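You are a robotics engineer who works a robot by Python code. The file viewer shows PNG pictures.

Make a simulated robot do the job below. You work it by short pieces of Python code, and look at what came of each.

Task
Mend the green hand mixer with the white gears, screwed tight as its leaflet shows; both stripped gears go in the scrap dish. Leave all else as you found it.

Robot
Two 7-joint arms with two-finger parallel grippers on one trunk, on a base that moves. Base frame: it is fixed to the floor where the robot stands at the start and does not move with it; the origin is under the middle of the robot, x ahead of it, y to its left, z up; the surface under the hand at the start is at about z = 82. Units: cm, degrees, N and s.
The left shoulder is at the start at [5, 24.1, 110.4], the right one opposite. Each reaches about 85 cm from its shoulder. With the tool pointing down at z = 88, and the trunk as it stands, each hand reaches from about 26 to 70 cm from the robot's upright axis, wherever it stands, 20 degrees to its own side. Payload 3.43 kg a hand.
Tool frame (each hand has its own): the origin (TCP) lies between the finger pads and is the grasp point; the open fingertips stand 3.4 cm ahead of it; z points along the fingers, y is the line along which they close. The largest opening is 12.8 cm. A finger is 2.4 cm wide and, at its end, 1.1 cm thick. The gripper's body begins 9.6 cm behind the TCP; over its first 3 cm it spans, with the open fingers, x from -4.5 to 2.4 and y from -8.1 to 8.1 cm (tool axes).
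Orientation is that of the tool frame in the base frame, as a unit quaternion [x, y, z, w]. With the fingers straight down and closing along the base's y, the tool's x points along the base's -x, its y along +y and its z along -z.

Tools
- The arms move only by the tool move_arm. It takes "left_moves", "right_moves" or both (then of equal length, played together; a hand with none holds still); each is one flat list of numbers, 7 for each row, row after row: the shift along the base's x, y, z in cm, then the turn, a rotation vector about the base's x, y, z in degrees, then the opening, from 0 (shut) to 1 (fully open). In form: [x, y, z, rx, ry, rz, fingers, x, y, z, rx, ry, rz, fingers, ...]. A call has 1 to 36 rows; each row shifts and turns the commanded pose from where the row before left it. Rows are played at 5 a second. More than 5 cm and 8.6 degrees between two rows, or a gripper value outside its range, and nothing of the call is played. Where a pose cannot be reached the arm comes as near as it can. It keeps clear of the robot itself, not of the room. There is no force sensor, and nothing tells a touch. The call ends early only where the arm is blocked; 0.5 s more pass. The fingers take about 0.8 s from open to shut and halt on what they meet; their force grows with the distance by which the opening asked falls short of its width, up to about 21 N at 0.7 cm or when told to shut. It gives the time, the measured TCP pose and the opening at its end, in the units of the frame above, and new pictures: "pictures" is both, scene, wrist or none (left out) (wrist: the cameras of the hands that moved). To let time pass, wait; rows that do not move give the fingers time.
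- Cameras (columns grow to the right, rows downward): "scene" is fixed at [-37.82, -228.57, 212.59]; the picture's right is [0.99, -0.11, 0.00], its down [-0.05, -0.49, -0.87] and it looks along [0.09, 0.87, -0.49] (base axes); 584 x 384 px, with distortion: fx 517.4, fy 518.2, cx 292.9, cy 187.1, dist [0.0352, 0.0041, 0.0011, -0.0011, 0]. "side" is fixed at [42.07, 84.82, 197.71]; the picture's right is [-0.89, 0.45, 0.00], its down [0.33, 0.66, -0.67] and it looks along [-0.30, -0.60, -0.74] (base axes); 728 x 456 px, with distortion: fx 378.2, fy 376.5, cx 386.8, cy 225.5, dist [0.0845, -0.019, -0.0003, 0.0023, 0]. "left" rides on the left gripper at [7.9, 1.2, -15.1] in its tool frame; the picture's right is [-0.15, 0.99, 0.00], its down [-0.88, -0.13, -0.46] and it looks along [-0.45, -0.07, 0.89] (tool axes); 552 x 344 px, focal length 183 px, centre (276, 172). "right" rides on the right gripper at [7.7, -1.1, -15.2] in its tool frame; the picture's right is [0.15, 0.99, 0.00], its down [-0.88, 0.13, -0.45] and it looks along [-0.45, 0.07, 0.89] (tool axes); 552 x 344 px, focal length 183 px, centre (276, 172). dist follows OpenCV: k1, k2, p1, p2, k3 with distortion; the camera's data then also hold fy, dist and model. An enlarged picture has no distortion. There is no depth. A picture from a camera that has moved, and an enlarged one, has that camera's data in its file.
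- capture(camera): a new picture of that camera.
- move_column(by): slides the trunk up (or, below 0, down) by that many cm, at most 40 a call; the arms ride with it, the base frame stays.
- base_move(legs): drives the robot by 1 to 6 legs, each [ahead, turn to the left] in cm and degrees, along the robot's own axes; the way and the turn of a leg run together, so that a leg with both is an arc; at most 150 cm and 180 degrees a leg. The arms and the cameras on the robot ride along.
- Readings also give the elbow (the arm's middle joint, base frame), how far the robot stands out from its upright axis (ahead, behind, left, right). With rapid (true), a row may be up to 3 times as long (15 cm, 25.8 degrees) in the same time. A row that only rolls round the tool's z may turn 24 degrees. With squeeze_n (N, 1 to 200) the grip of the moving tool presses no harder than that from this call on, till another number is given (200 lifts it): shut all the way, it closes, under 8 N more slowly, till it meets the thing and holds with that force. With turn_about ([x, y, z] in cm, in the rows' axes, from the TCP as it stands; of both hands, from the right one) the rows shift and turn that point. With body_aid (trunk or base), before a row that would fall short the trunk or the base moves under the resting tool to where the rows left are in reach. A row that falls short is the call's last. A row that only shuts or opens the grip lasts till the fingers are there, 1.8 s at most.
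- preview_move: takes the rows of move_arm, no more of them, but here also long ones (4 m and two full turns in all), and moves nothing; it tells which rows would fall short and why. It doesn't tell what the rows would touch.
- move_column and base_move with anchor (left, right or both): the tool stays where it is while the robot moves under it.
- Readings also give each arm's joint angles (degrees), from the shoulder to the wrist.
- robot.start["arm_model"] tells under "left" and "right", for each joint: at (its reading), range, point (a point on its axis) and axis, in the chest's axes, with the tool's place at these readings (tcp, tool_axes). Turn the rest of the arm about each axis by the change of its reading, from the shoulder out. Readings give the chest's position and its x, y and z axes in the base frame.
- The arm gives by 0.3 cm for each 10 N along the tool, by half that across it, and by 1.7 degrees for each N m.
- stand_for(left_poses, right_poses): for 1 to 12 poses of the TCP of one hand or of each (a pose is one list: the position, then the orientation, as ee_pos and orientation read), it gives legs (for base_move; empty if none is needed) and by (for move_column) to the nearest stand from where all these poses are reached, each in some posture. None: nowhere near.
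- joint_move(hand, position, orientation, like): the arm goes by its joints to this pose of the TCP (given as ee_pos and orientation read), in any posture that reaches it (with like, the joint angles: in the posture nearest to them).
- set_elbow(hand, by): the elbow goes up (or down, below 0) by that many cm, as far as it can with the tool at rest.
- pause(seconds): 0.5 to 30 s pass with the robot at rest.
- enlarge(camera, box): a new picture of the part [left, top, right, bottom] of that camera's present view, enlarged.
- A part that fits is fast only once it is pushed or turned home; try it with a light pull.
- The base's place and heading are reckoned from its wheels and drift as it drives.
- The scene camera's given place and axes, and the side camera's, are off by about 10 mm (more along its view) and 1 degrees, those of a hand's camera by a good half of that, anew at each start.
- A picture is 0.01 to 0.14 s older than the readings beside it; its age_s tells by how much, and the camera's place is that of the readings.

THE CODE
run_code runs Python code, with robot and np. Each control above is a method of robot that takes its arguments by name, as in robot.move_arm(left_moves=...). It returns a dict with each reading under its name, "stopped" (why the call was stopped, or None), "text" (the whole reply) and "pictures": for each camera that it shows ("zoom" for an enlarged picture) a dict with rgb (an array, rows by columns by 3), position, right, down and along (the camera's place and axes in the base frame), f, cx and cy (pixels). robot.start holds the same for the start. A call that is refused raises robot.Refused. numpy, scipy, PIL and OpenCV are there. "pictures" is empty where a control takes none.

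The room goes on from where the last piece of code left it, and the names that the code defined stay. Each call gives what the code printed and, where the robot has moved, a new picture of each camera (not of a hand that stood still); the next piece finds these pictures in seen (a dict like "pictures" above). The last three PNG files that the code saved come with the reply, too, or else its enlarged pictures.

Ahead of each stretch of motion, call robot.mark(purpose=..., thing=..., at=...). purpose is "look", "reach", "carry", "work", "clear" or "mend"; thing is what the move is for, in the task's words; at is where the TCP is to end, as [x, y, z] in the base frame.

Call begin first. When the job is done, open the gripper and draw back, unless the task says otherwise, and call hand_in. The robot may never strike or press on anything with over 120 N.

Request:
begin()

```text
The code runs in /workdir/runs/start0.
time_s: 0.0
left_ee_pos: [34.82, 13.46, 111.57]
left_orientation: [0.0, 1.0, -0.001, 0.0]
left_finger_gap: 12.8
left_joint angles: [128.8, 36.0, -89.0, 105.4, 127.5, -103.5, 74.2]
left_elbow: [25.43, 40.61, 127.11]
right_ee_pos: [39.2, -20.24, 109.99]
right_orientation: [0.001, 1.0, 0.001, 0.001]
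right_finger_gap: 12.82
right_joint angles: [112.8, 43.7, -75.0, 102.3, -65.2, 115.2, -113.5]
right_elbow: [26.82, -44.08, 120.0]
trunk travel left (down, up): [-27.5, 12.6]
robot x, y, heading: [0.53, 0.02, -0.0]
stands out: [43.6, 28.0, 46.5, 50.9]
chest position: [0.06, 0.01, 110.4]
chest axes: [[1.0, 0.0, 0.0], [0.0, 1.0, 0.0], [0.0, 0.0, 1.0]]
at 0 s; pictures: scene, right, left, side
```

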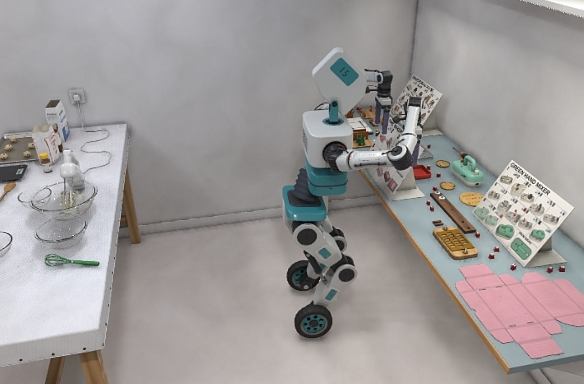

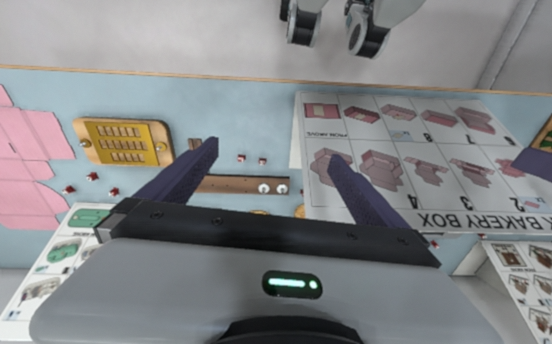

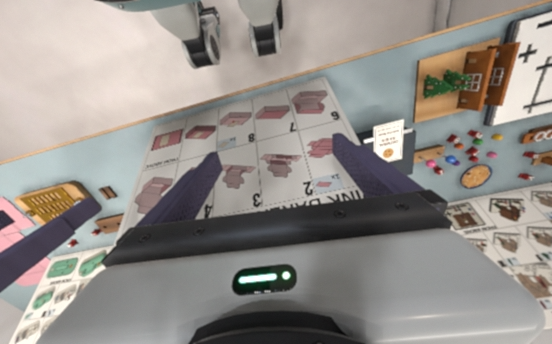

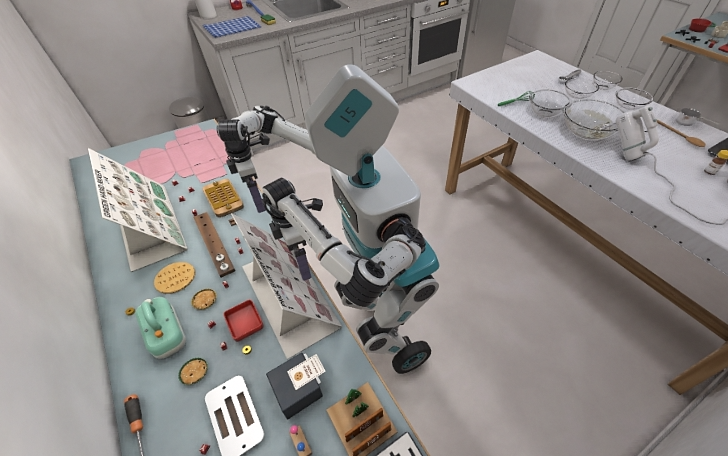

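```python
from PIL import Image
import cv2
def save(p,name):
    Image.fromarray(np.asarray(p['rgb']).astype(np.uint8)).save(name)
r=robot.enlarge(camera='scene',box=[470,155,580,270]); print(r['text']); save(r['pictures']['zoom'],'a.png')
r=robot.enlarge(camera='side',box=[110,260,280,400]); save(r['pictures']['zoom'],'b.png')
r=robot.enlarge(camera='scene',box=[400,140,510,260]); save(r['pictures']['zoom'],'c.png')
print({k:v for k,v in r['pictures']['zoom'].items() if k!='rgb'})
print(robot.start['arm_model'])
print(robot.start.keys())
```

```text
3.37 times; it has an f, cx and cy of its own
{'position': array([ -37.82, -228.57,  212.59]), 'right': array([ 0.9941, -0.1087,  0.    ]), 'down': array([-0.0531, -0.4858, -0.8724]), 'along': array([ 0.0948,  0.8673, -0.4887]), 'f': 1666.1, 'cx': -228.2, 'cy': 151.1, 'age_s': 0.017}
{'left': {'at': [128.84, 36.04, -88.97, 105.35, 127.45, -103.54, 74.22], 'range': [[-66.0, 170.0], [-23.0, 147.0], [-147.0, 147.0], [2.0, 144.0], [-164.0, 164.0], [-115.0, 115.0], [-172.0, 172.0]], 'point': [[5.0, 17.68, 0.0], [5.0, 24.12, 0.0], [10.86, 29.59, 4.72], [25.42, 40.74, 16.49], [29.41, 32.46, 19.92], [34.79, 13.38, 24.72], [34.79, 13.37, 19.22]], 'axis': [[0.0, -1.0, 0.0], [-0.6272, 0.0, 0.7789], [-0.6298, -0.5883, -0.5071], [0.6353, -0.0146, -0.7721], [-0.2641, 0.9354, -0.235], [-0.9624, -0.2716, 0.0008], [0.0006, 0.001, 1.0]], 'slides': [False, False, False, False, False, False, False], 'tcp': [34.78, 13.36, 1.12], 'tool_axes': [[-1.0, 0.0004, 0.0006], [0.0004, 1.0, -0.001], [-0.0006, -0.001, -1.0]]}, 'right': {'at': [112.78, 43.66, -74.97, 102.26, -65.24, 115.16, -113.47], 'range': [[-66.0, 170.0], [-23.0, 147.0], [-147.0, 147.0], [2.0, 144.0], [-164.0, 164.0], [-115.0, 115.0], [-172.0, 172.0]], 'point': [[5.0, -17.67, 0.0], [5.0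, -24.11, 0.0], [11.2, -30.54, 2.61], [26.71, -44.12, 9.68], [31.7, -37.21, 14.53], [39.06, -20.29, 23.23], [39.07, -20.28, 17.73]], 'axis': [[0.0, -1.0, 0.0], [0.3872, 0.0, -0.922], [0.6671, -0.6903, 0.2801], [-0.539, -0.1876, 0.8212], [0.361, 0.8294, 0.4264], [-0.9168, 0.3993, -0.0005], [0.001, 0.001, -1.0]], 'slides': [False, False, False, False, False, False, False], 'tcp': [39.08, -20.27, -0.37], 'tool_axes': [[-1.0, 0.0011, -0.001], [0.0011, 1.0, 0.001], [0.001, 0.001, -1.0]]}}
dict_keys(['stopped', 'text', 'time_s', 'left_ee_pos', 'left_orientation', 'left_finger_gap', 'left_joint angles', 'left_elbow', 'right_ee_pos', 'right_orientation', 'right_finger_gap', 'right_joint angles', 'right_elbow', 'trunk travel left (down, up)', 'robot x, y, heading', 'stands out', 'chest position', 'chest axes', 'pictures', 'arm_model'])
at 0 s; pictures: a.png, b.png, c.png
```

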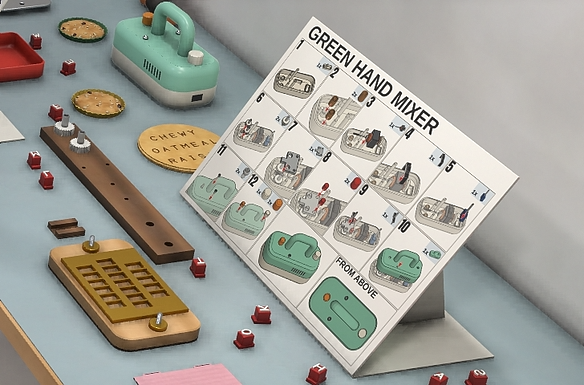

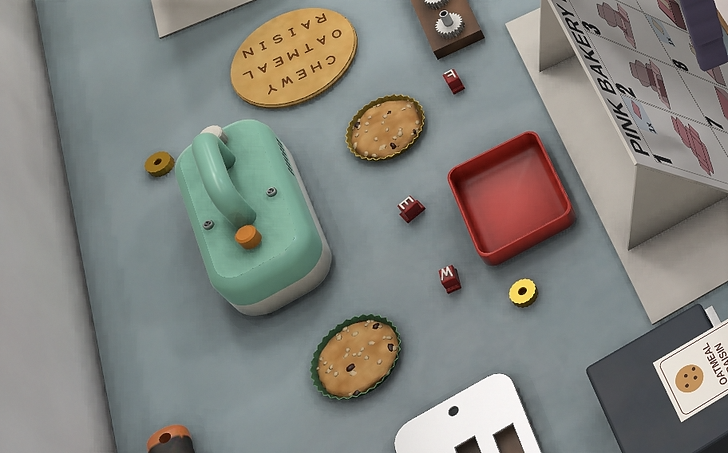

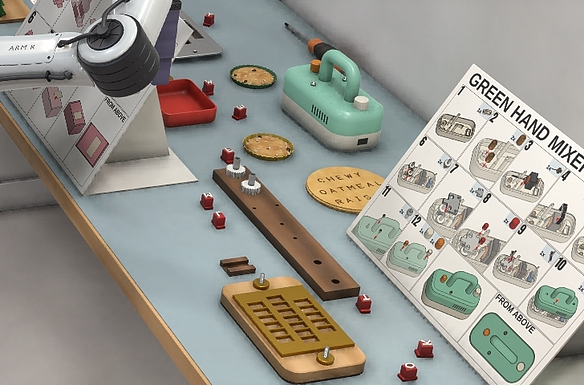

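```python
def zoom(cam,box,name,up=1):
    r=robot.enlarge(camera=cam,box=box); p=r['pictures']['zoom']
    im=Image.fromarray(np.asarray(p['rgb']).astype(np.uint8))
    if up!=1: im=im.resize((int(im.width*up),int(im.height*up)),Image.LANCZOS)
    im.save(name); print(name,r['text'],im.size)
    return p
p=zoom('scene',[488,165,558,211],'a.png',2)
p=zoom('scene',[472,190,542,236],'b.png',2)
p=zoom('scene',[505,190,575,236],'c.png',2)
```

```text
a.png 8.42 times; it has an f, cx and cy of its own (1168, 770)
b.png 8.40 times; it has an f, cx and cy of its own (1168, 770)
c.png 8.42 times; it has an f, cx and cy of its own (1168, 770)
at 0 s; pictures: a.png, b.png, c.png
```

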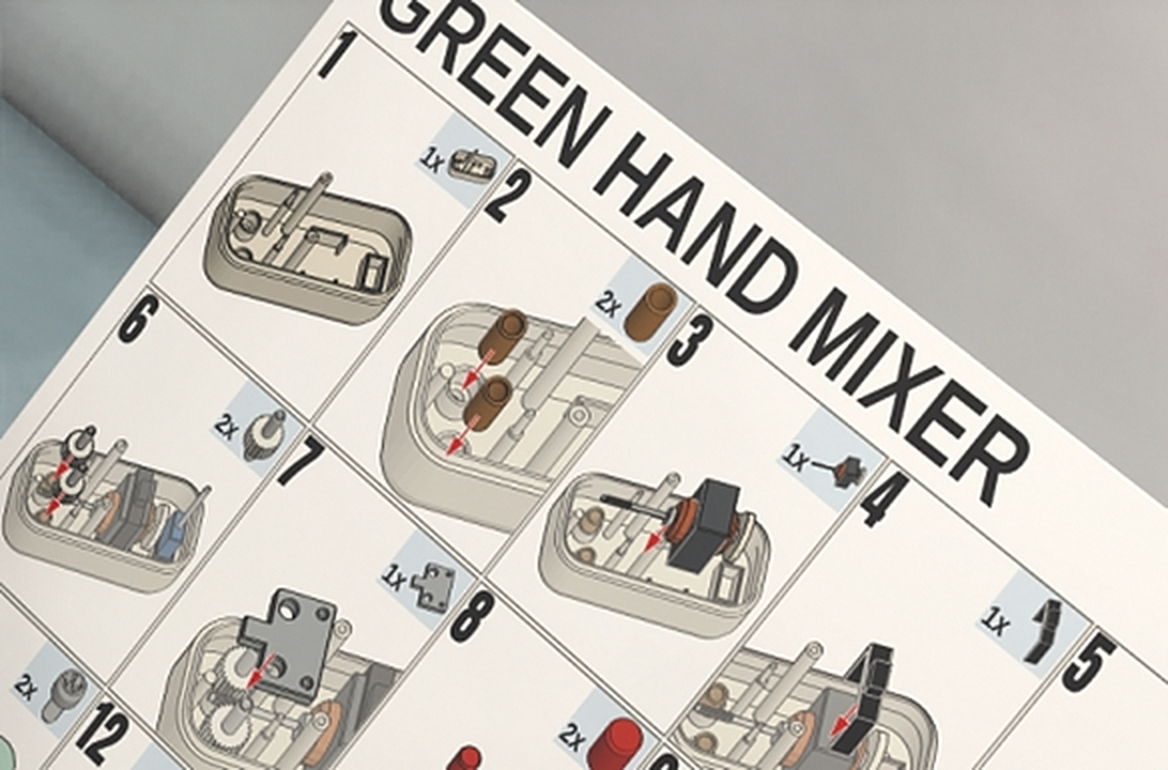

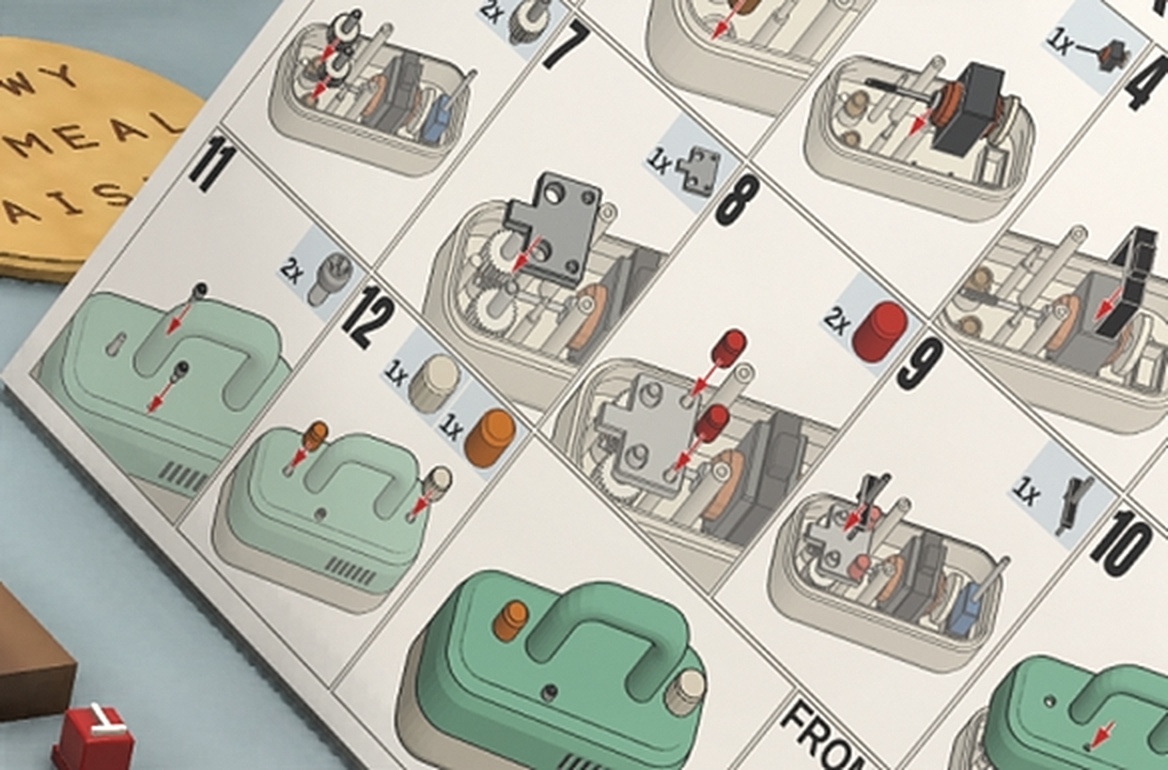

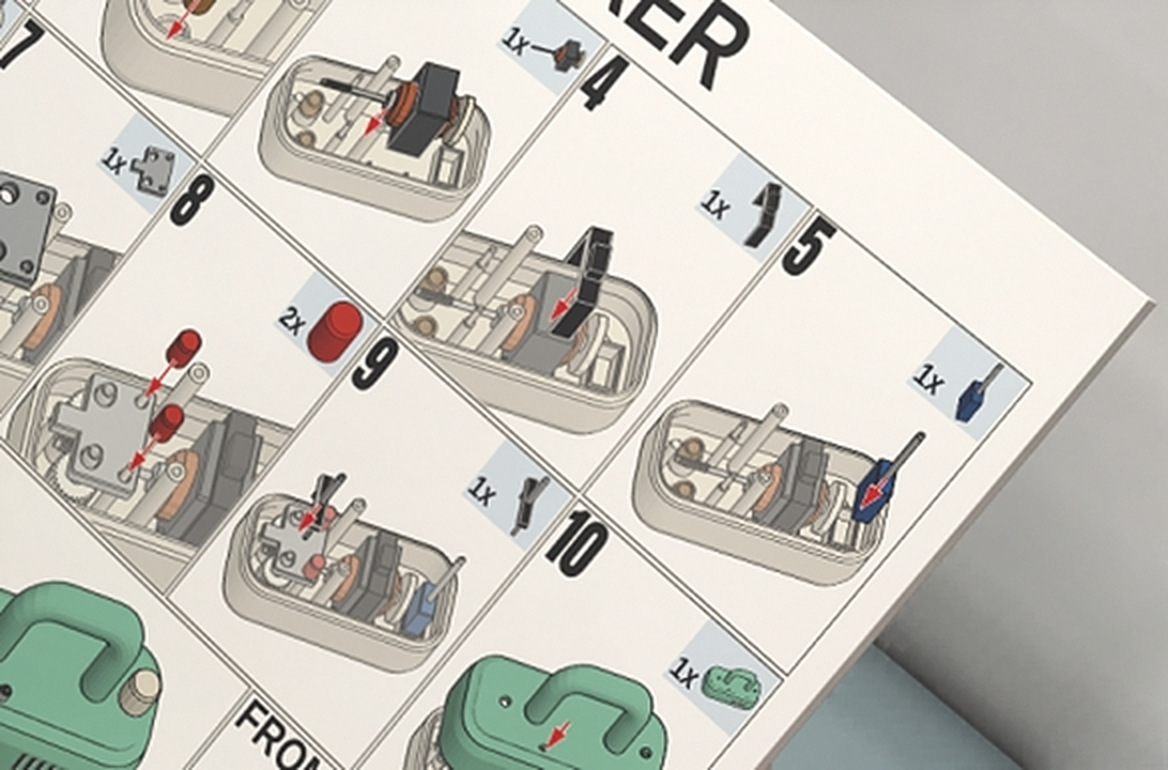

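```python
p=zoom('scene',[485,215,565,270],'a.png',2)
p=zoom('side',[100,370,230,455],'b.png',1.5)
p=zoom('side',[170,170,290,300],'c.png',2)
```

```text
a.png 7.03 times; it has an f, cx and cy of its own (1168, 770)
b.png 5.43 times; it has an f, cx and cy of its own (1092, 679)
c.png 3.50 times; it has an f, cx and cy of its own (1456, 906)
at 0 s; pictures: a.png, b.png, c.png
```

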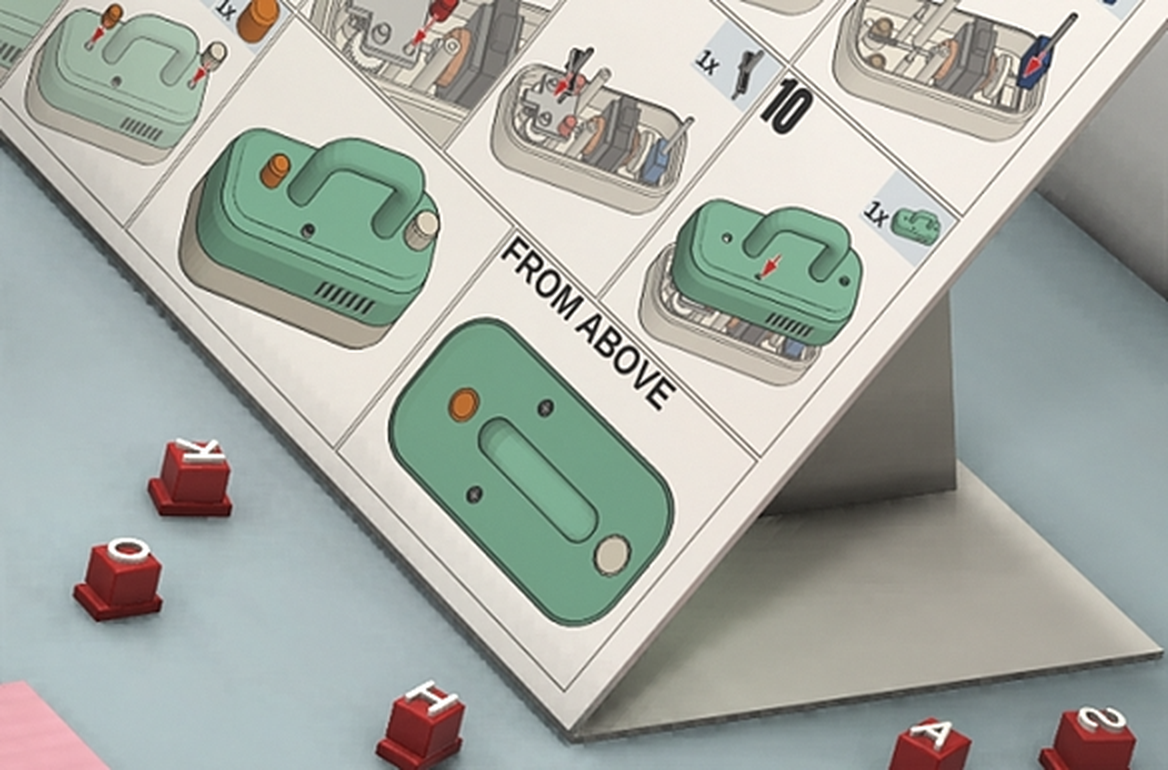

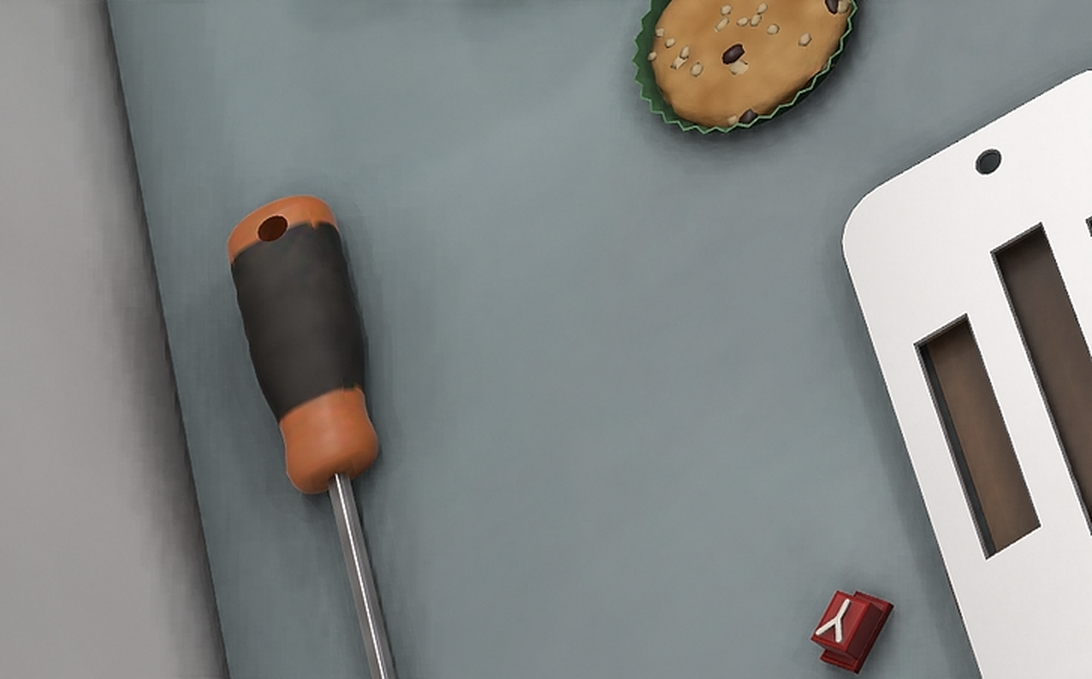

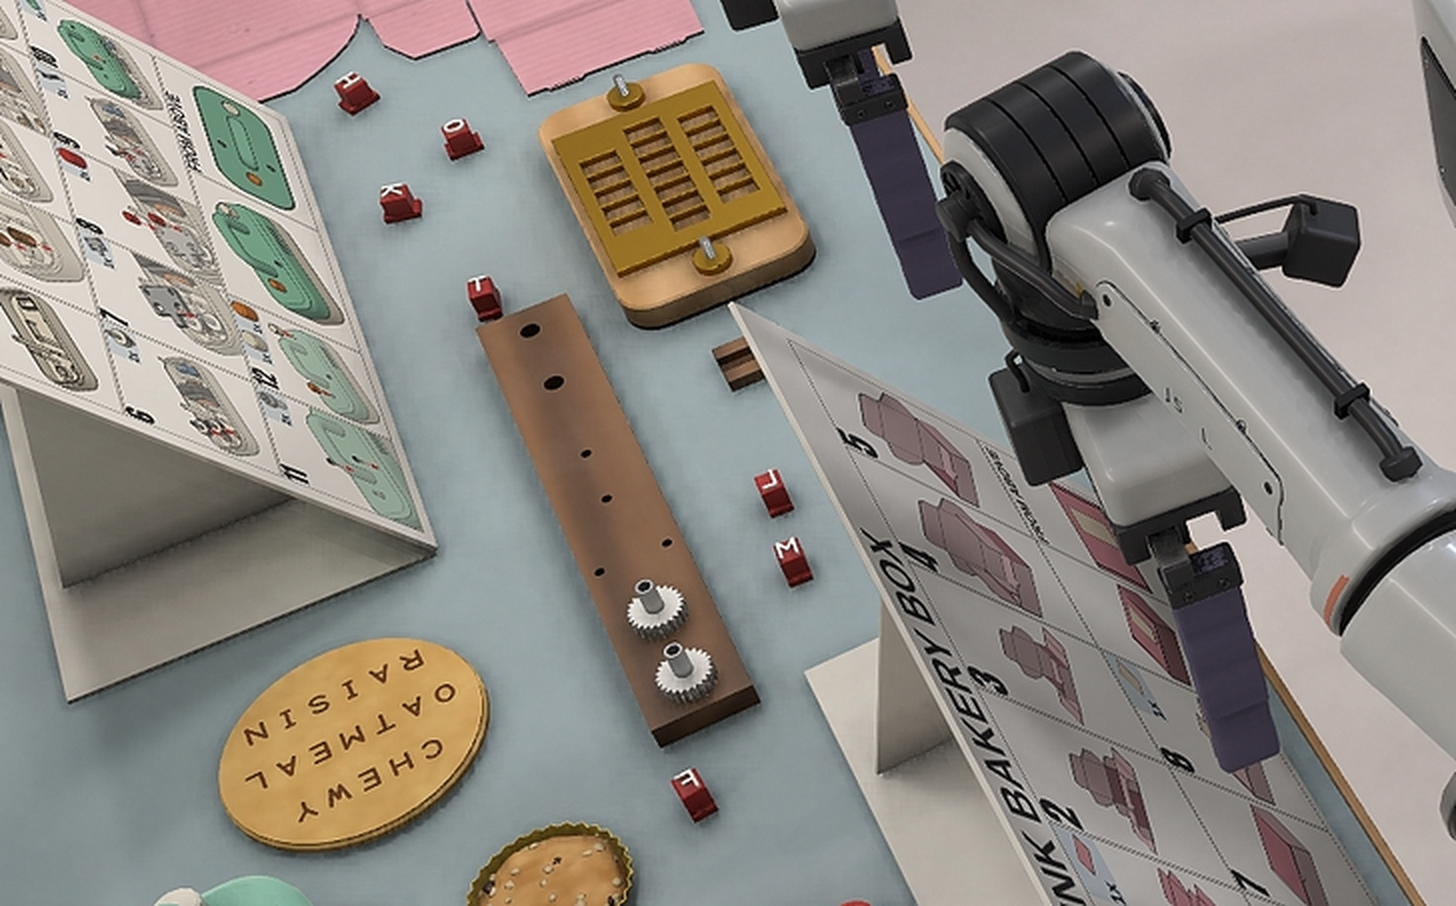

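```python
from scipy.spatial.transform import Rotation as Rot
def ray(p,u,v):
    f=p['f']; fy=p.get('fy',f)
    x=(u-p['cx'])/f; y=(v-p['cy'])/fy
    if p.get('dist') is not None and np.any(np.array(p['dist'])!=0):
        K=np.array([[f,0,p['cx']],[0,fy,p['cy']],[0,0,1.]])
        x,y=cv2.undistortPoints(np.array([[[u,v]]],float),K,np.array(p['dist'],float))[0,0]
    d=np.array(p['right'])*x+np.array(p['down'])*y+np.array(p['along'])
    return np.array(p['position'],float),d/np.linalg.norm(d)
def atz(p,u,v,z):
    o,d=ray(p,u,v); return o+d*(z-o[2])/d[2]
def proj(p,X):
    X=np.array(X,float)-np.array(p['position'])
    c=np.array([X@p['right'],X@p['down'],X@p['along']])
    x,y=c[0]/c[2],c[1]/c[2]
    if p.get('dist') is not None:
        k1,k2,p1,p2,k3=p['dist']; r2=x*x+y*y; s=1+k1*r2+k2*r2*r2+k3*r2**3
        x,y=x*s+2*p1*x*y+p2*(r2+2*x*x),y*s+p1*(r2+2*y*y)+2*p2*x*y
    return np.array([p['cx']+p['f']*x,p['cy']+p.get('fy',p['f'])*y])
def tri(rays):
    A=np.zeros((3,3));b=np.zeros(3)
    for o,d in rays:
        M=np.eye(3)-np.outer(d,d);A+=M;b+=M@o
    X=np.linalg.solve(A,b)
    return X,[round(float(np.linalg.norm(np.cross(X-o,d))),3) for o,d in rays]
np.set_printoptions(precision=2,suppress=True,linewidth=160)
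S0=robot.start['pictures']
for k in S0: print(k,{a:b for a,b in S0[k].items() if a!='rgb'})
z1=zoom('side',[110,288,210,368],'a.png',2)
z2=zoom('scene',[425,135,505,195],'b.png',2)
z3=zoom('side',[190,235,260,285],'c.png',2)
```

```text
scene {'position': array([ -37.82, -228.57,  212.59]), 'right': array([ 0.99, -0.11,  0.  ]), 'down': array([-0.05, -0.49, -0.87]), 'along': array([ 0.09,  0.87, -0.49]), 'f': 517.4, 'cx': 292.9, 'cy': 187.1, 'fy': 518.2, 'dist': array([ 0.04,  0.  ,  0.  , -0.  ,  0.  ]), 'model': 'radial', 'age_s': 0.017}
right {'position': array([ 31.36, -21.44, 125.27]), 'right': array([-0.14,  0.99,  0.  ]), 'down': array([0.88, 0.13, 0.46]), 'along': array([ 0.45,  0.07, -0.89]), 'f': 182.8, 'cx': 276.0, 'cy': 172.0, 'age_s': 0.041}
left {'position': array([ 26.89,  14.69, 126.58]), 'right': array([0.15, 0.99, 0.  ]), 'down': array([ 0.88, -0.13,  0.45]), 'along': array([ 0.45, -0.07, -0.89]), 'f': 182.8, 'cx': 276.0, 'cy': 172.0, 'age_s': 0.015}
side {'position': array([ 42.07,  84.82, 197.71]), 'right': array([-0.89,  0.45,  0.  ]), 'down': array([ 0.33,  0.66, -0.67]), 'along': array([-0.3 , -0.6 , -0.74]), 'f': 378.2, 'cx': 386.8, 'cy': 225.5, 'fy': 376.5, 'dist': array([ 0.08, -0.02, -0.  ,  0.  ,  0.  ]), 'model': 'radial', 'age_s': 0.045}
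a.png 5.73 times; it has an f, cx and cy of its own (1456, 906)
b.png 6.44 times; it has an f, cx and cy of its own (1168, 770)
c.png 9.10 times; it has an f, cx and cy of its own (1456, 906)
at 0 s; pictures: a.png, b.png, c.png
```

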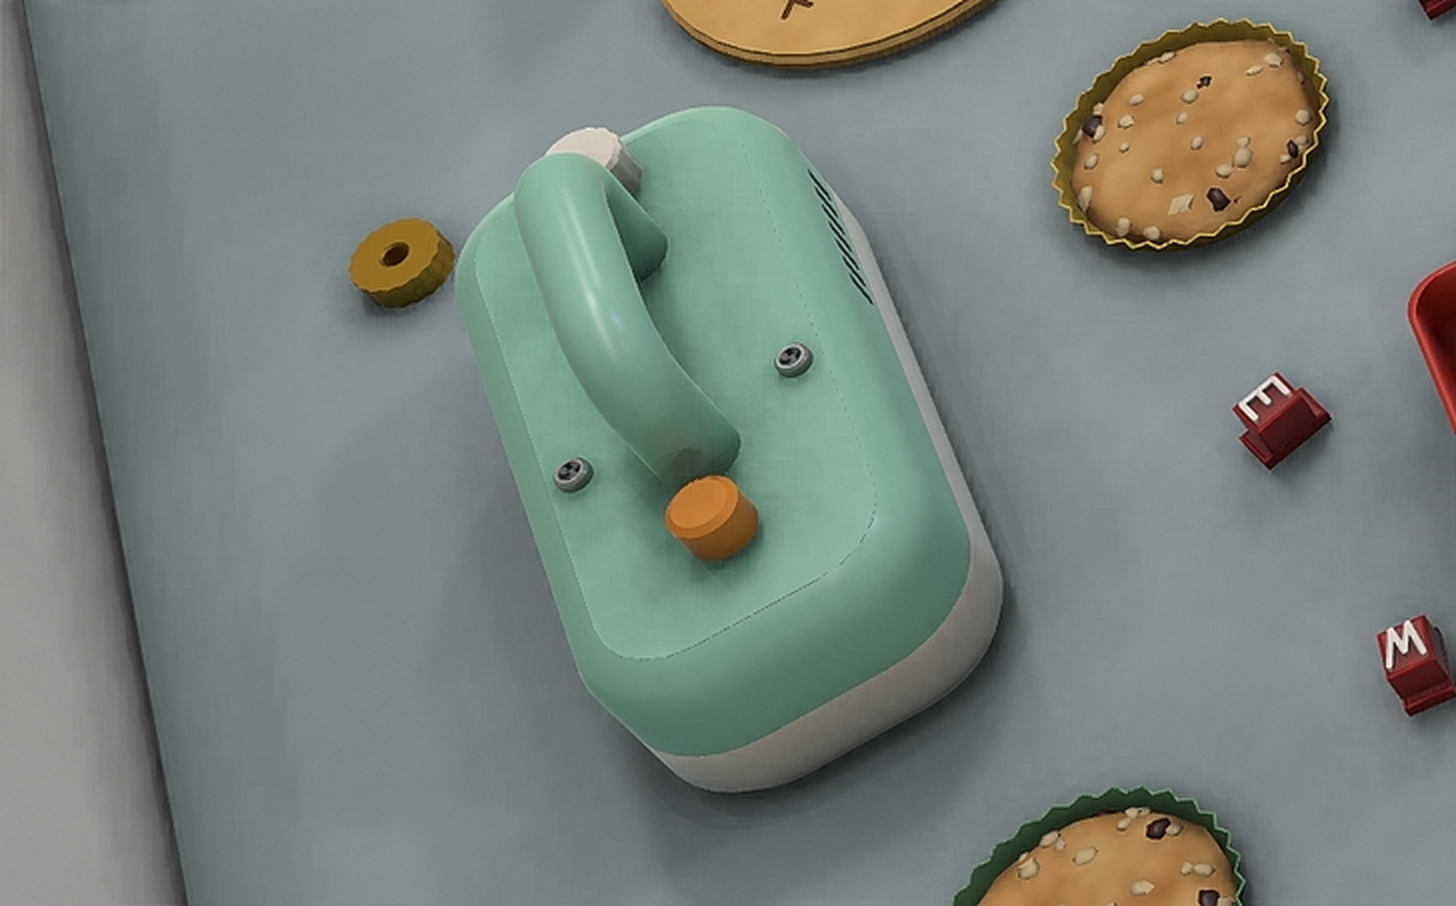

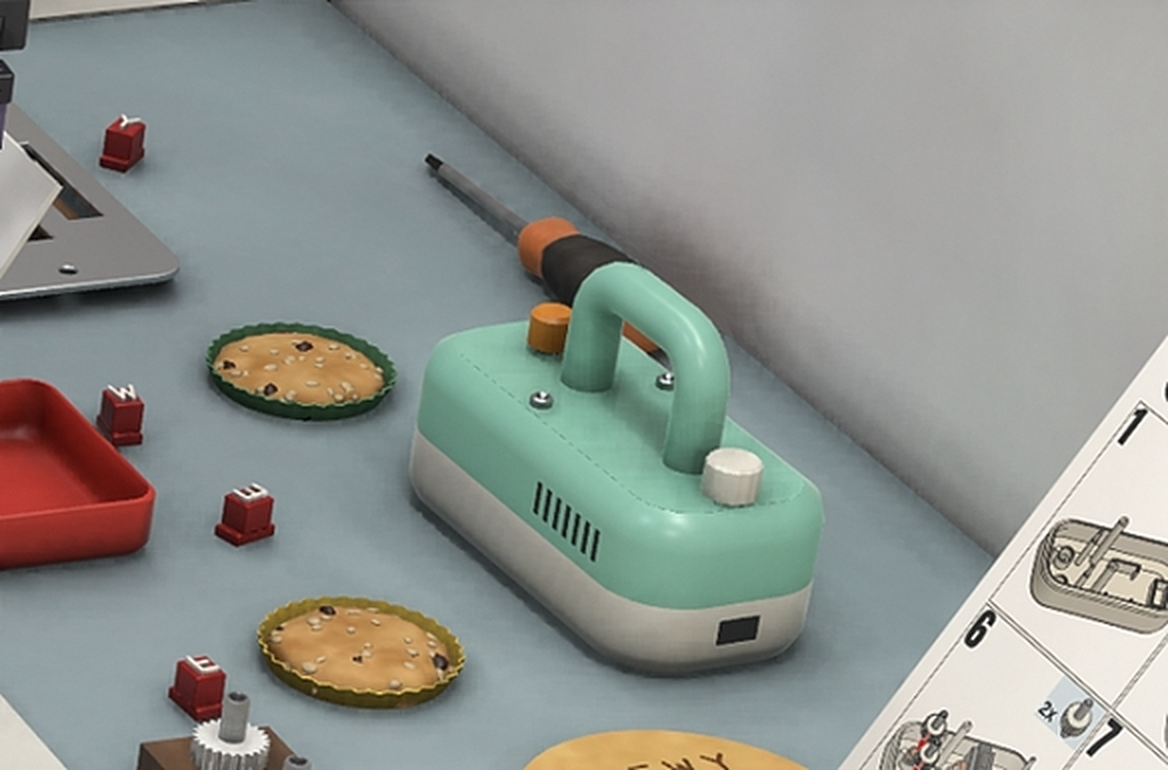

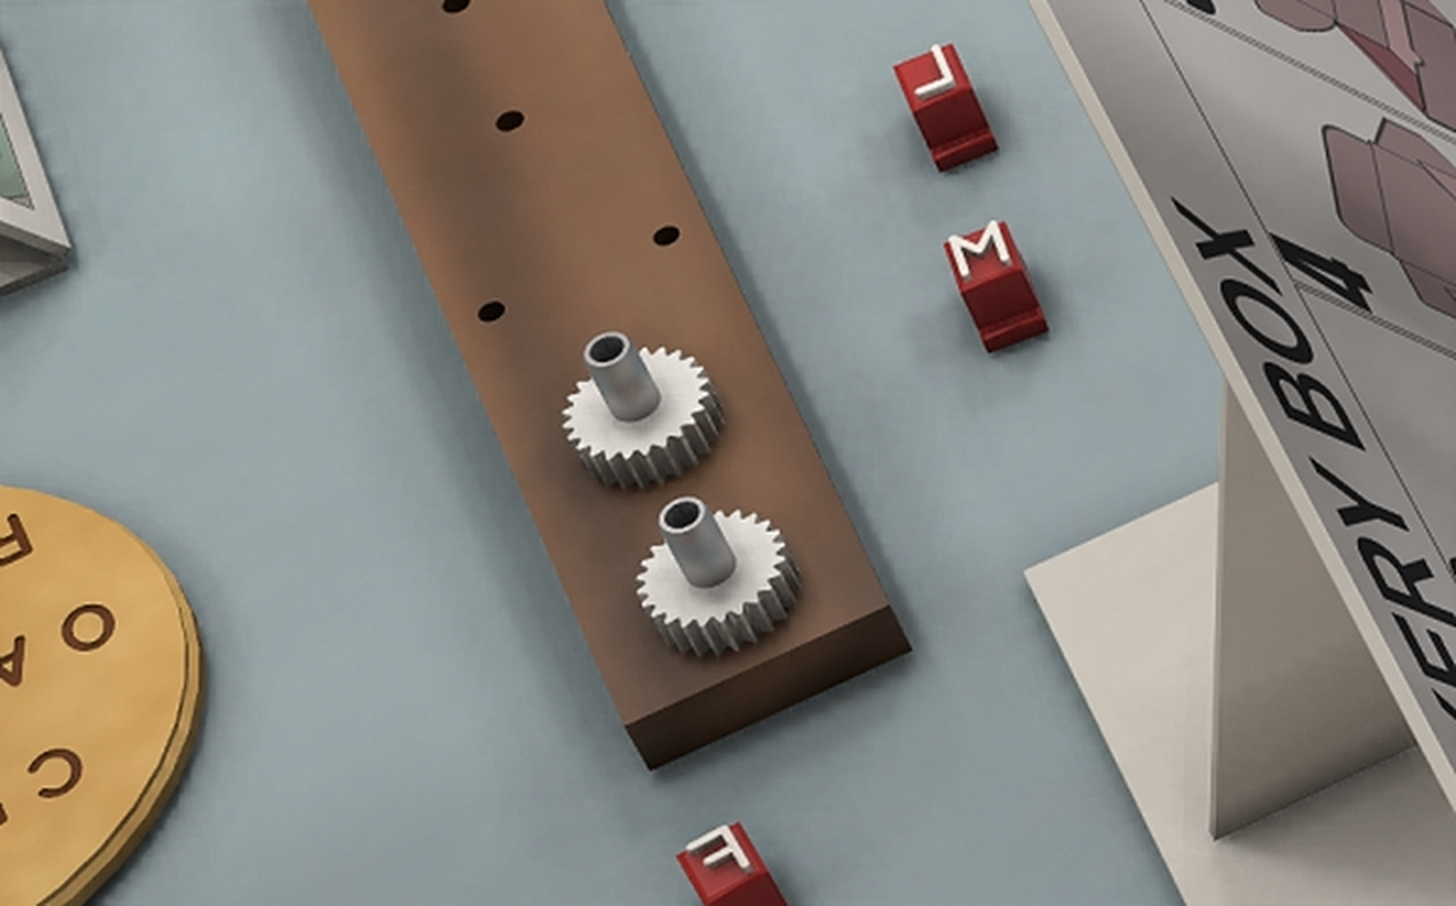

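```python
def R2(p,u,v,up=2): return ray(p,u/up,v/up)
pts={'screw_near':((793,357),(541,397)),'screw_far':((572,472),(667,379)),'orange_top':((702,507),(551,313)),'white_top':((586,152),(733,459)),
'E':((1263,398),(249,492)),'W':((1405,645),(122,393))}
for k,(a,b) in pts.items():
    print(k,*tri([R2(z1,*a),R2(z2,*b)]))
print('gear1',*tri([R2(z3,682,515),R2(z2,237,697)]))
print('gear2',*tri([R2(z3,607,350),R2(z2,297,761)]))
print('F',*tri([R2(z3,715,848),R2(z2,198,663)]))
sd=S0['side']; sc=S0['scene']
for n,(u,v) in dict(dish=(244,321),sd_handle_end=(131,397),sd_handle_front=(137,430),cookieG=(193,371),cookieY=(204,299),plaque=(174,277),nutY=(247,349),nutD=(130,311),tabedge1=(400,410),tabedge2=(330,300),back1=(120,440),back2=(72,165),pinkbase1=(243,268),pinkbase2=(287,357),pinkbase3=(341,326)).items():
    print(n,atz(sd,u,v,82))
print('tip',atz(z2,429/2,159/2,83))
```

```text
screw_near [76.03  1.86 90.08] [0.21, 0.21]
screw_far [81.74  2.86 90.08] [0.186, 0.186]
orange_top [78.17  6.57 91.47] [0.242, 0.242]
white_top [80.21 -6.59 91.36] [0.167, 0.167]
E [65.77  5.08 84.62] [0.264, 0.264]
W [63.6  14.5  84.55] [0.226, 0.226]
gear1 [ 57.6  -15.31  86.86] [0.309, 0.309]
gear2 [ 58.16 -20.26  86.85] [0.329, 0.329]
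F [58.79 -8.71 84.64] [0.382, 0.382]
dish [56.69  7.72 82.  ]
sd_handle_end [89.68 17.1  82.  ]
sd_handle_front [88.51 27.16 82.  ]
cookieG [73.53 17.43 82.  ]
cookieY [67.01 -7.03 82.  ]
plaque [ 74.99 -21.42  82.  ]
nutY [57.9  17.92 82.  ]
nutD [ 89.07 -13.3   82.  ]
tabedge1 [23.27 55.41 82.  ]
tabedge2 [28.48 13.13 82.  ]
back1 [92.44 27.69 82.  ]
back2 [ 108.14 -108.68   82.  ]
pinkbase1 [ 52.36 -14.37  82.  ]
pinkbase2 [47.51 26.18 82.  ]
pinkbase3 [28.71 24.05 82.  ]
tip [86.64 38.93 83.  ]
at 0 s; pictures: none, as the robot has not moved
```

```python
z4=zoom('side',[210,195,400,385],'a.png',2)
z5=zoom('scene',[340,100,480,215],'b.png',2)
z6=zoom('scene',[260,150,520,360],'c.png',2)
```

```text
a.png 2.40 times; it has an f, cx and cy of its own (1456, 906)
b.png 3.35 times; it has an f, cx and cy of its own (1168, 770)
c.png 1.84 times; it has an f, cx and cy of its own (1168, 770)
at 0 s; pictures: a.png, b.png, c.png
```

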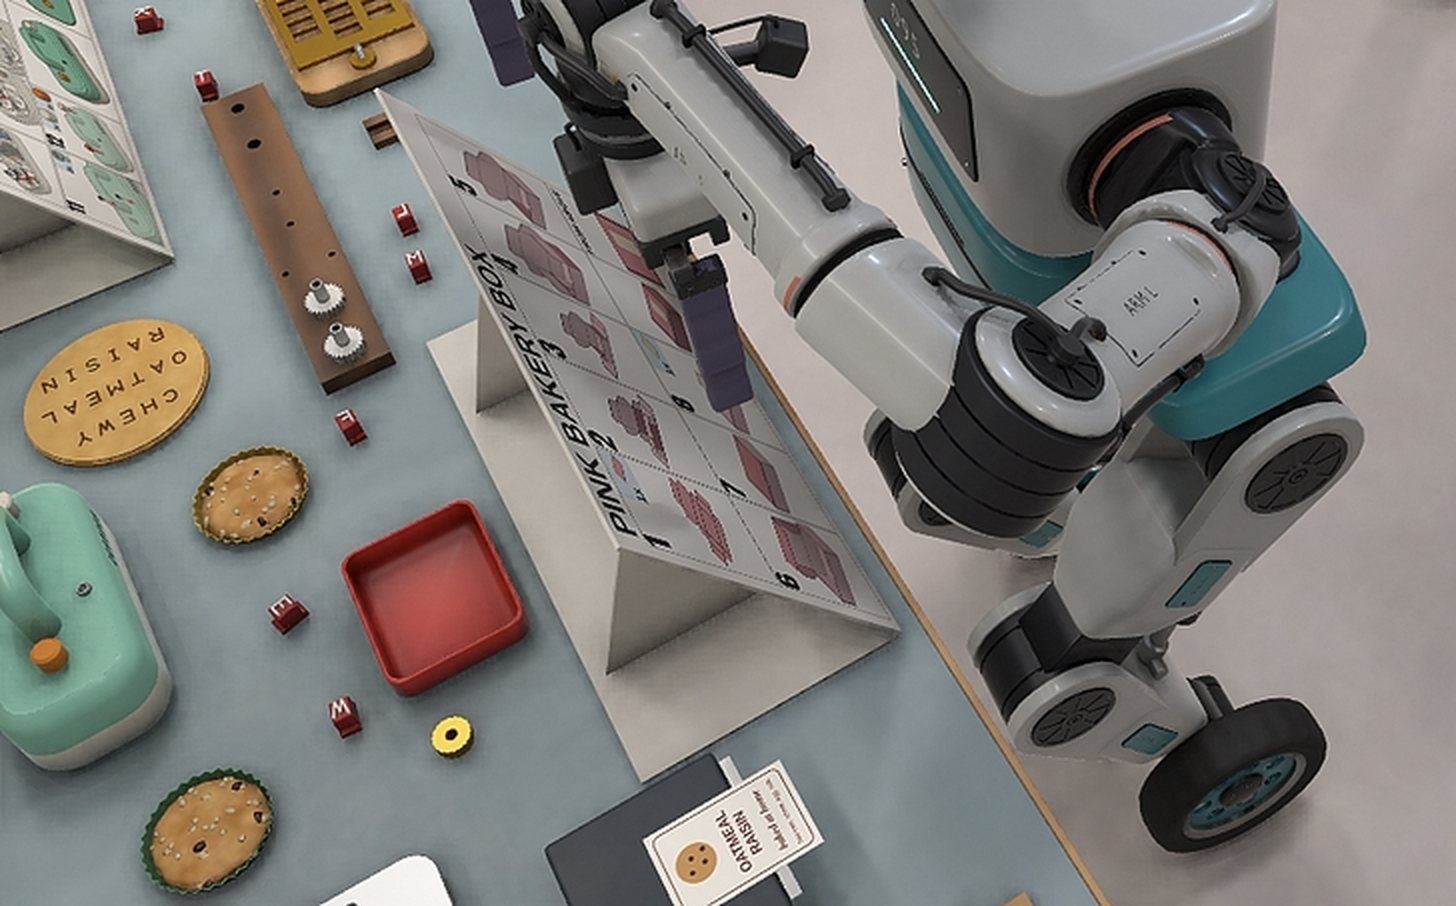

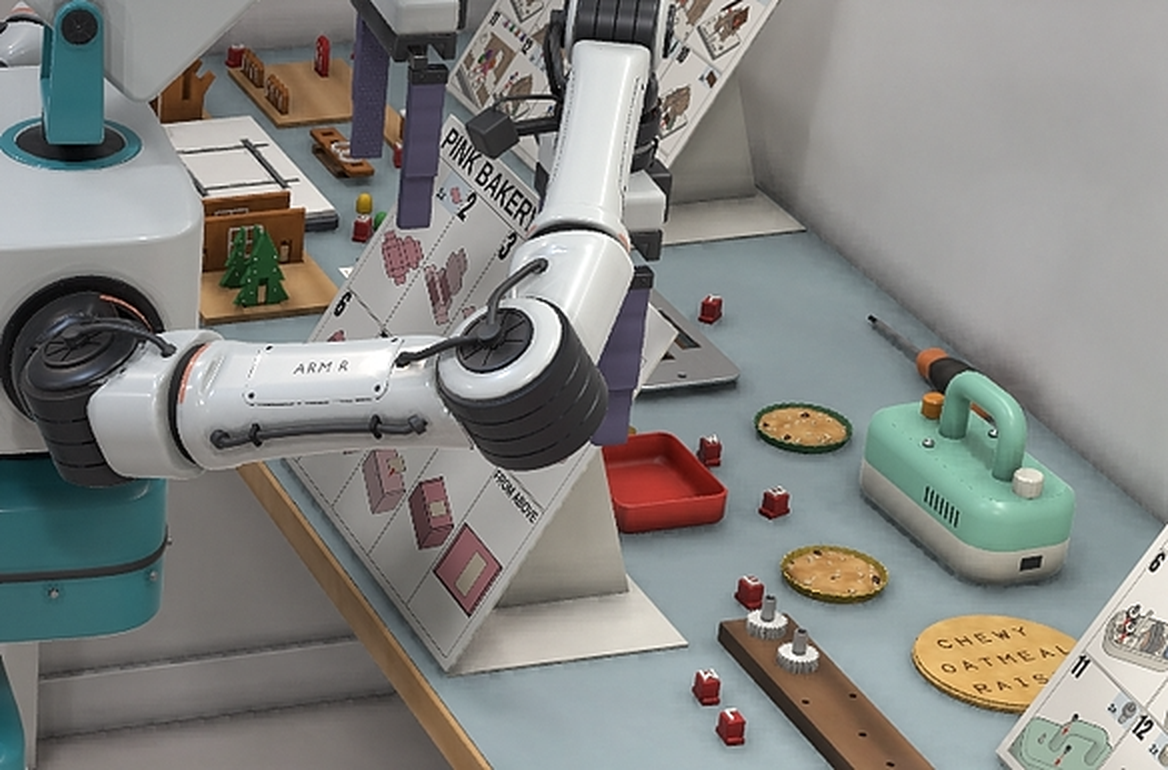

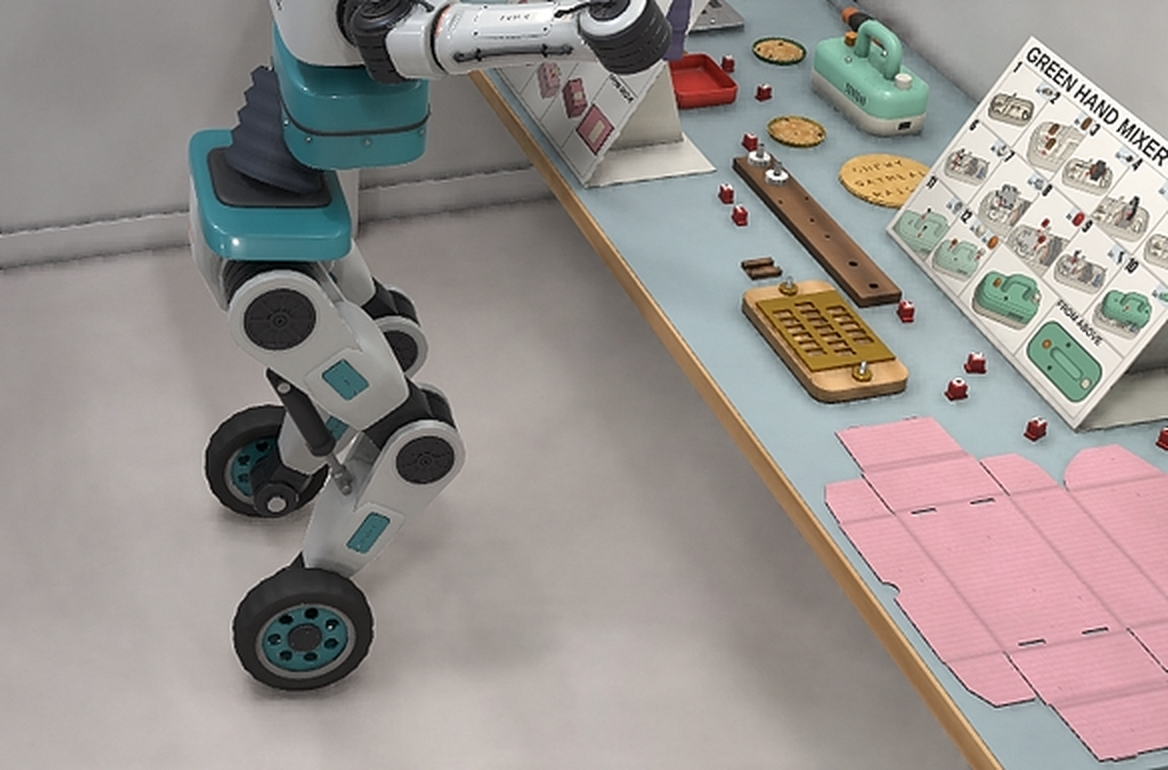

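```python
print('pink top left',*tri([R2(z4,621,548),R2(z5,453,114)]))
print('pink base back right',*tri([R2(z4,427,344),R2(z5,688,645)]))
print('pink bot left',atz(z4,899/2,632/2,82.3))
print('pink bot right',atz(z5,447/2,672/2,82.3))
print('pink top right (z same)',atz(z4,377/2,89/2,104))
print('green leaflet')
zA=robot.enlarge(camera='side',box=[170,170,290,300])['pictures']['zoom']
print('green bot left',*tri([R2(zA,437,549),R2(z6,888,233)]))
print('green top left',*tri([ray(sd,88,148.5),R2(z6,1032,37)]), atz(z6,1032/2,37/2,104))
print('green bot right',atz(z6,1076/2,430/2,82.3))
for n,(u,v) in dict(big1=(529,331),big2=(554,383),sm1=(586,454),sm2=(606,498),pairN=(667,543),pairF=(599,572),c1=(478,329),c2=(567,294),c3=(753,686),c4=(651,729)).items():
    print(n,atz(zA,u/2,v/2,84))
print('rack corner',*tri([R2(zA,478,329),R2(z6,901,292)]),*tri([R2(zA,753,686),R2(z5,720,622)]))
print('edge',atz(z4,745/2,352/2,82),atz(z4,1100/2,900/2,82),atz(z6,1000/2,765/2,82),atz(z6,490/2,75/2,82))
# robot front
for n,(u,v) in dict(chest_bottom_front=(420,160),chest_mid_front=(430,115),hipfront=(348,240),knee=(466,450)).items():
    o,d=R2(z6,u,v)
    for y in (-12,-5):
        print(n,o+d*(y-o[1])/d[1])
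for n,(u,v) in dict(d1=(343,560),d2=(472,498),d3=(528,618),d4=(398,690)).items(): print(n,atz(z4,u/2,v/2,85.5))
```

```text
pink top left [ 43.3   26.89 108.8 ] [0.247, 0.247]
pink base back right [ 52.18 -14.41  82.64] [0.27, 0.27]
pink bot left [28.64 24.49 82.3 ]
pink bot right [ 33.21 -15.8   82.3 ]
pink top right (z same) [ 48.79 -20.48 104.  ]
green leaflet
green bot left [ 68.73 -32.19  82.68] [0.22, 0.22]
green top left [ 77.12 -46.66 120.03] [4.738, 4.738] [ 88.68 -21.13 104.  ]
green bot right [ 72.7  -72.89  82.3 ]
big1 [ 61.52 -45.99  84.  ]
big2 [ 60.87 -40.99  84.  ]
sm1 [ 60.12 -34.49  84.  ]
sm2 [ 59.67 -30.61  84.  ]
pairN [ 57.21 -25.76  84.  ]
pairF [ 60.92 -25.34  84.  ]
c1 [ 64.2  -47.52  84.  ]
c2 [ 59.   -48.17  84.  ]
c3 [ 54.97 -13.8   84.  ]
c4 [ 60.29 -13.38  84.  ]
rack corner [ 63.86 -47.21  84.06] [0.342, 0.342] [ 54.71 -13.65  84.02] [0.267, 0.267]
edge [30.43 -3.21 82.  ] [24.2  46.93 82.  ] [  42.87 -116.94   82.  ] [28.25 17.51 82.  ]
chest_bottom_front [ 11.65 -12.    85.38]
chest_bottom_front [13.25 -5.   81.27]
chest_mid_front [ 12.65 -12.    92.16]
chest_mid_front [14.28 -5.   88.27]
hipfront [  2.3  -12.    73.41]
hipfront [ 3.6  -5.   68.91]
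knee [ 20.98 -12.    35.73]
knee [22.88 -5.   30.01]
d1 [61.41  3.92 85.5 ]
d2 [52.26  2.96 85.5 ]
d3 [51.06 14.   85.5 ]
d4 [60.   15.32 85.5 ]
at 0 s; pictures: 017_zoom.png
```

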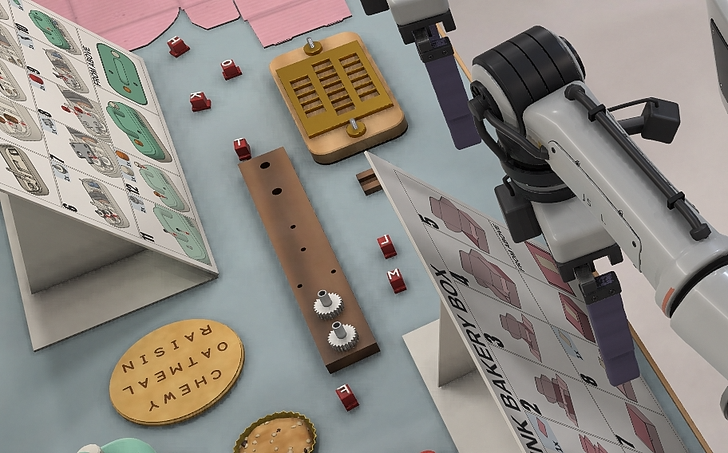

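```python
robot.mark(purpose='reach',thing='green hand mixer',at=[39.2,-20.2,122.5])
st=robot.move_column(by=12.5); print(st['text'])
z7=zoom('scene',[270,130,420,250],'a.png',2)
z8=zoom('side',[290,150,470,340],'b.png',2)
```

```text
time_s: 2.1
left_ee_pos: [34.91, 13.4, 123.95]
left_orientation: [0.0, 1.0, -0.001, -0.001]
left_finger_gap: 12.8
left_joint angles: [128.7, 36.1, -88.8, 105.3, 127.4, -103.7, 74.2]
left_elbow: [25.22, 40.97, 139.27]
right_ee_pos: [39.1, -20.31, 122.41]
right_orientation: [0.001, 1.0, 0.001, 0.0]
right_finger_gap: 12.82
right_joint angles: [112.6, 43.7, -74.8, 102.3, -65.3, 115.3, -113.4]
right_elbow: [26.46, -44.06, 132.39]
trunk travel left (down, up): [-40.0, 0.1]
robot x, y, heading: [0.53, 0.02, -0.0]
stands out: [43.6, 28.0, 46.5, 50.9]
chest position: [0.07, -0.03, 122.92]
chest axes: [[1.0, 0.0, -0.0002], [0.0, 1.0, 0.0], [0.0002, 0.0, 1.0]]
a.png 3.22 times; it has an f, cx and cy of its own (1168, 770)
b.png 2.39 times; it has an f, cx and cy of its own (1456, 906)
at 2 s; pictures: scene, right, left, side, a.png, b.png
```

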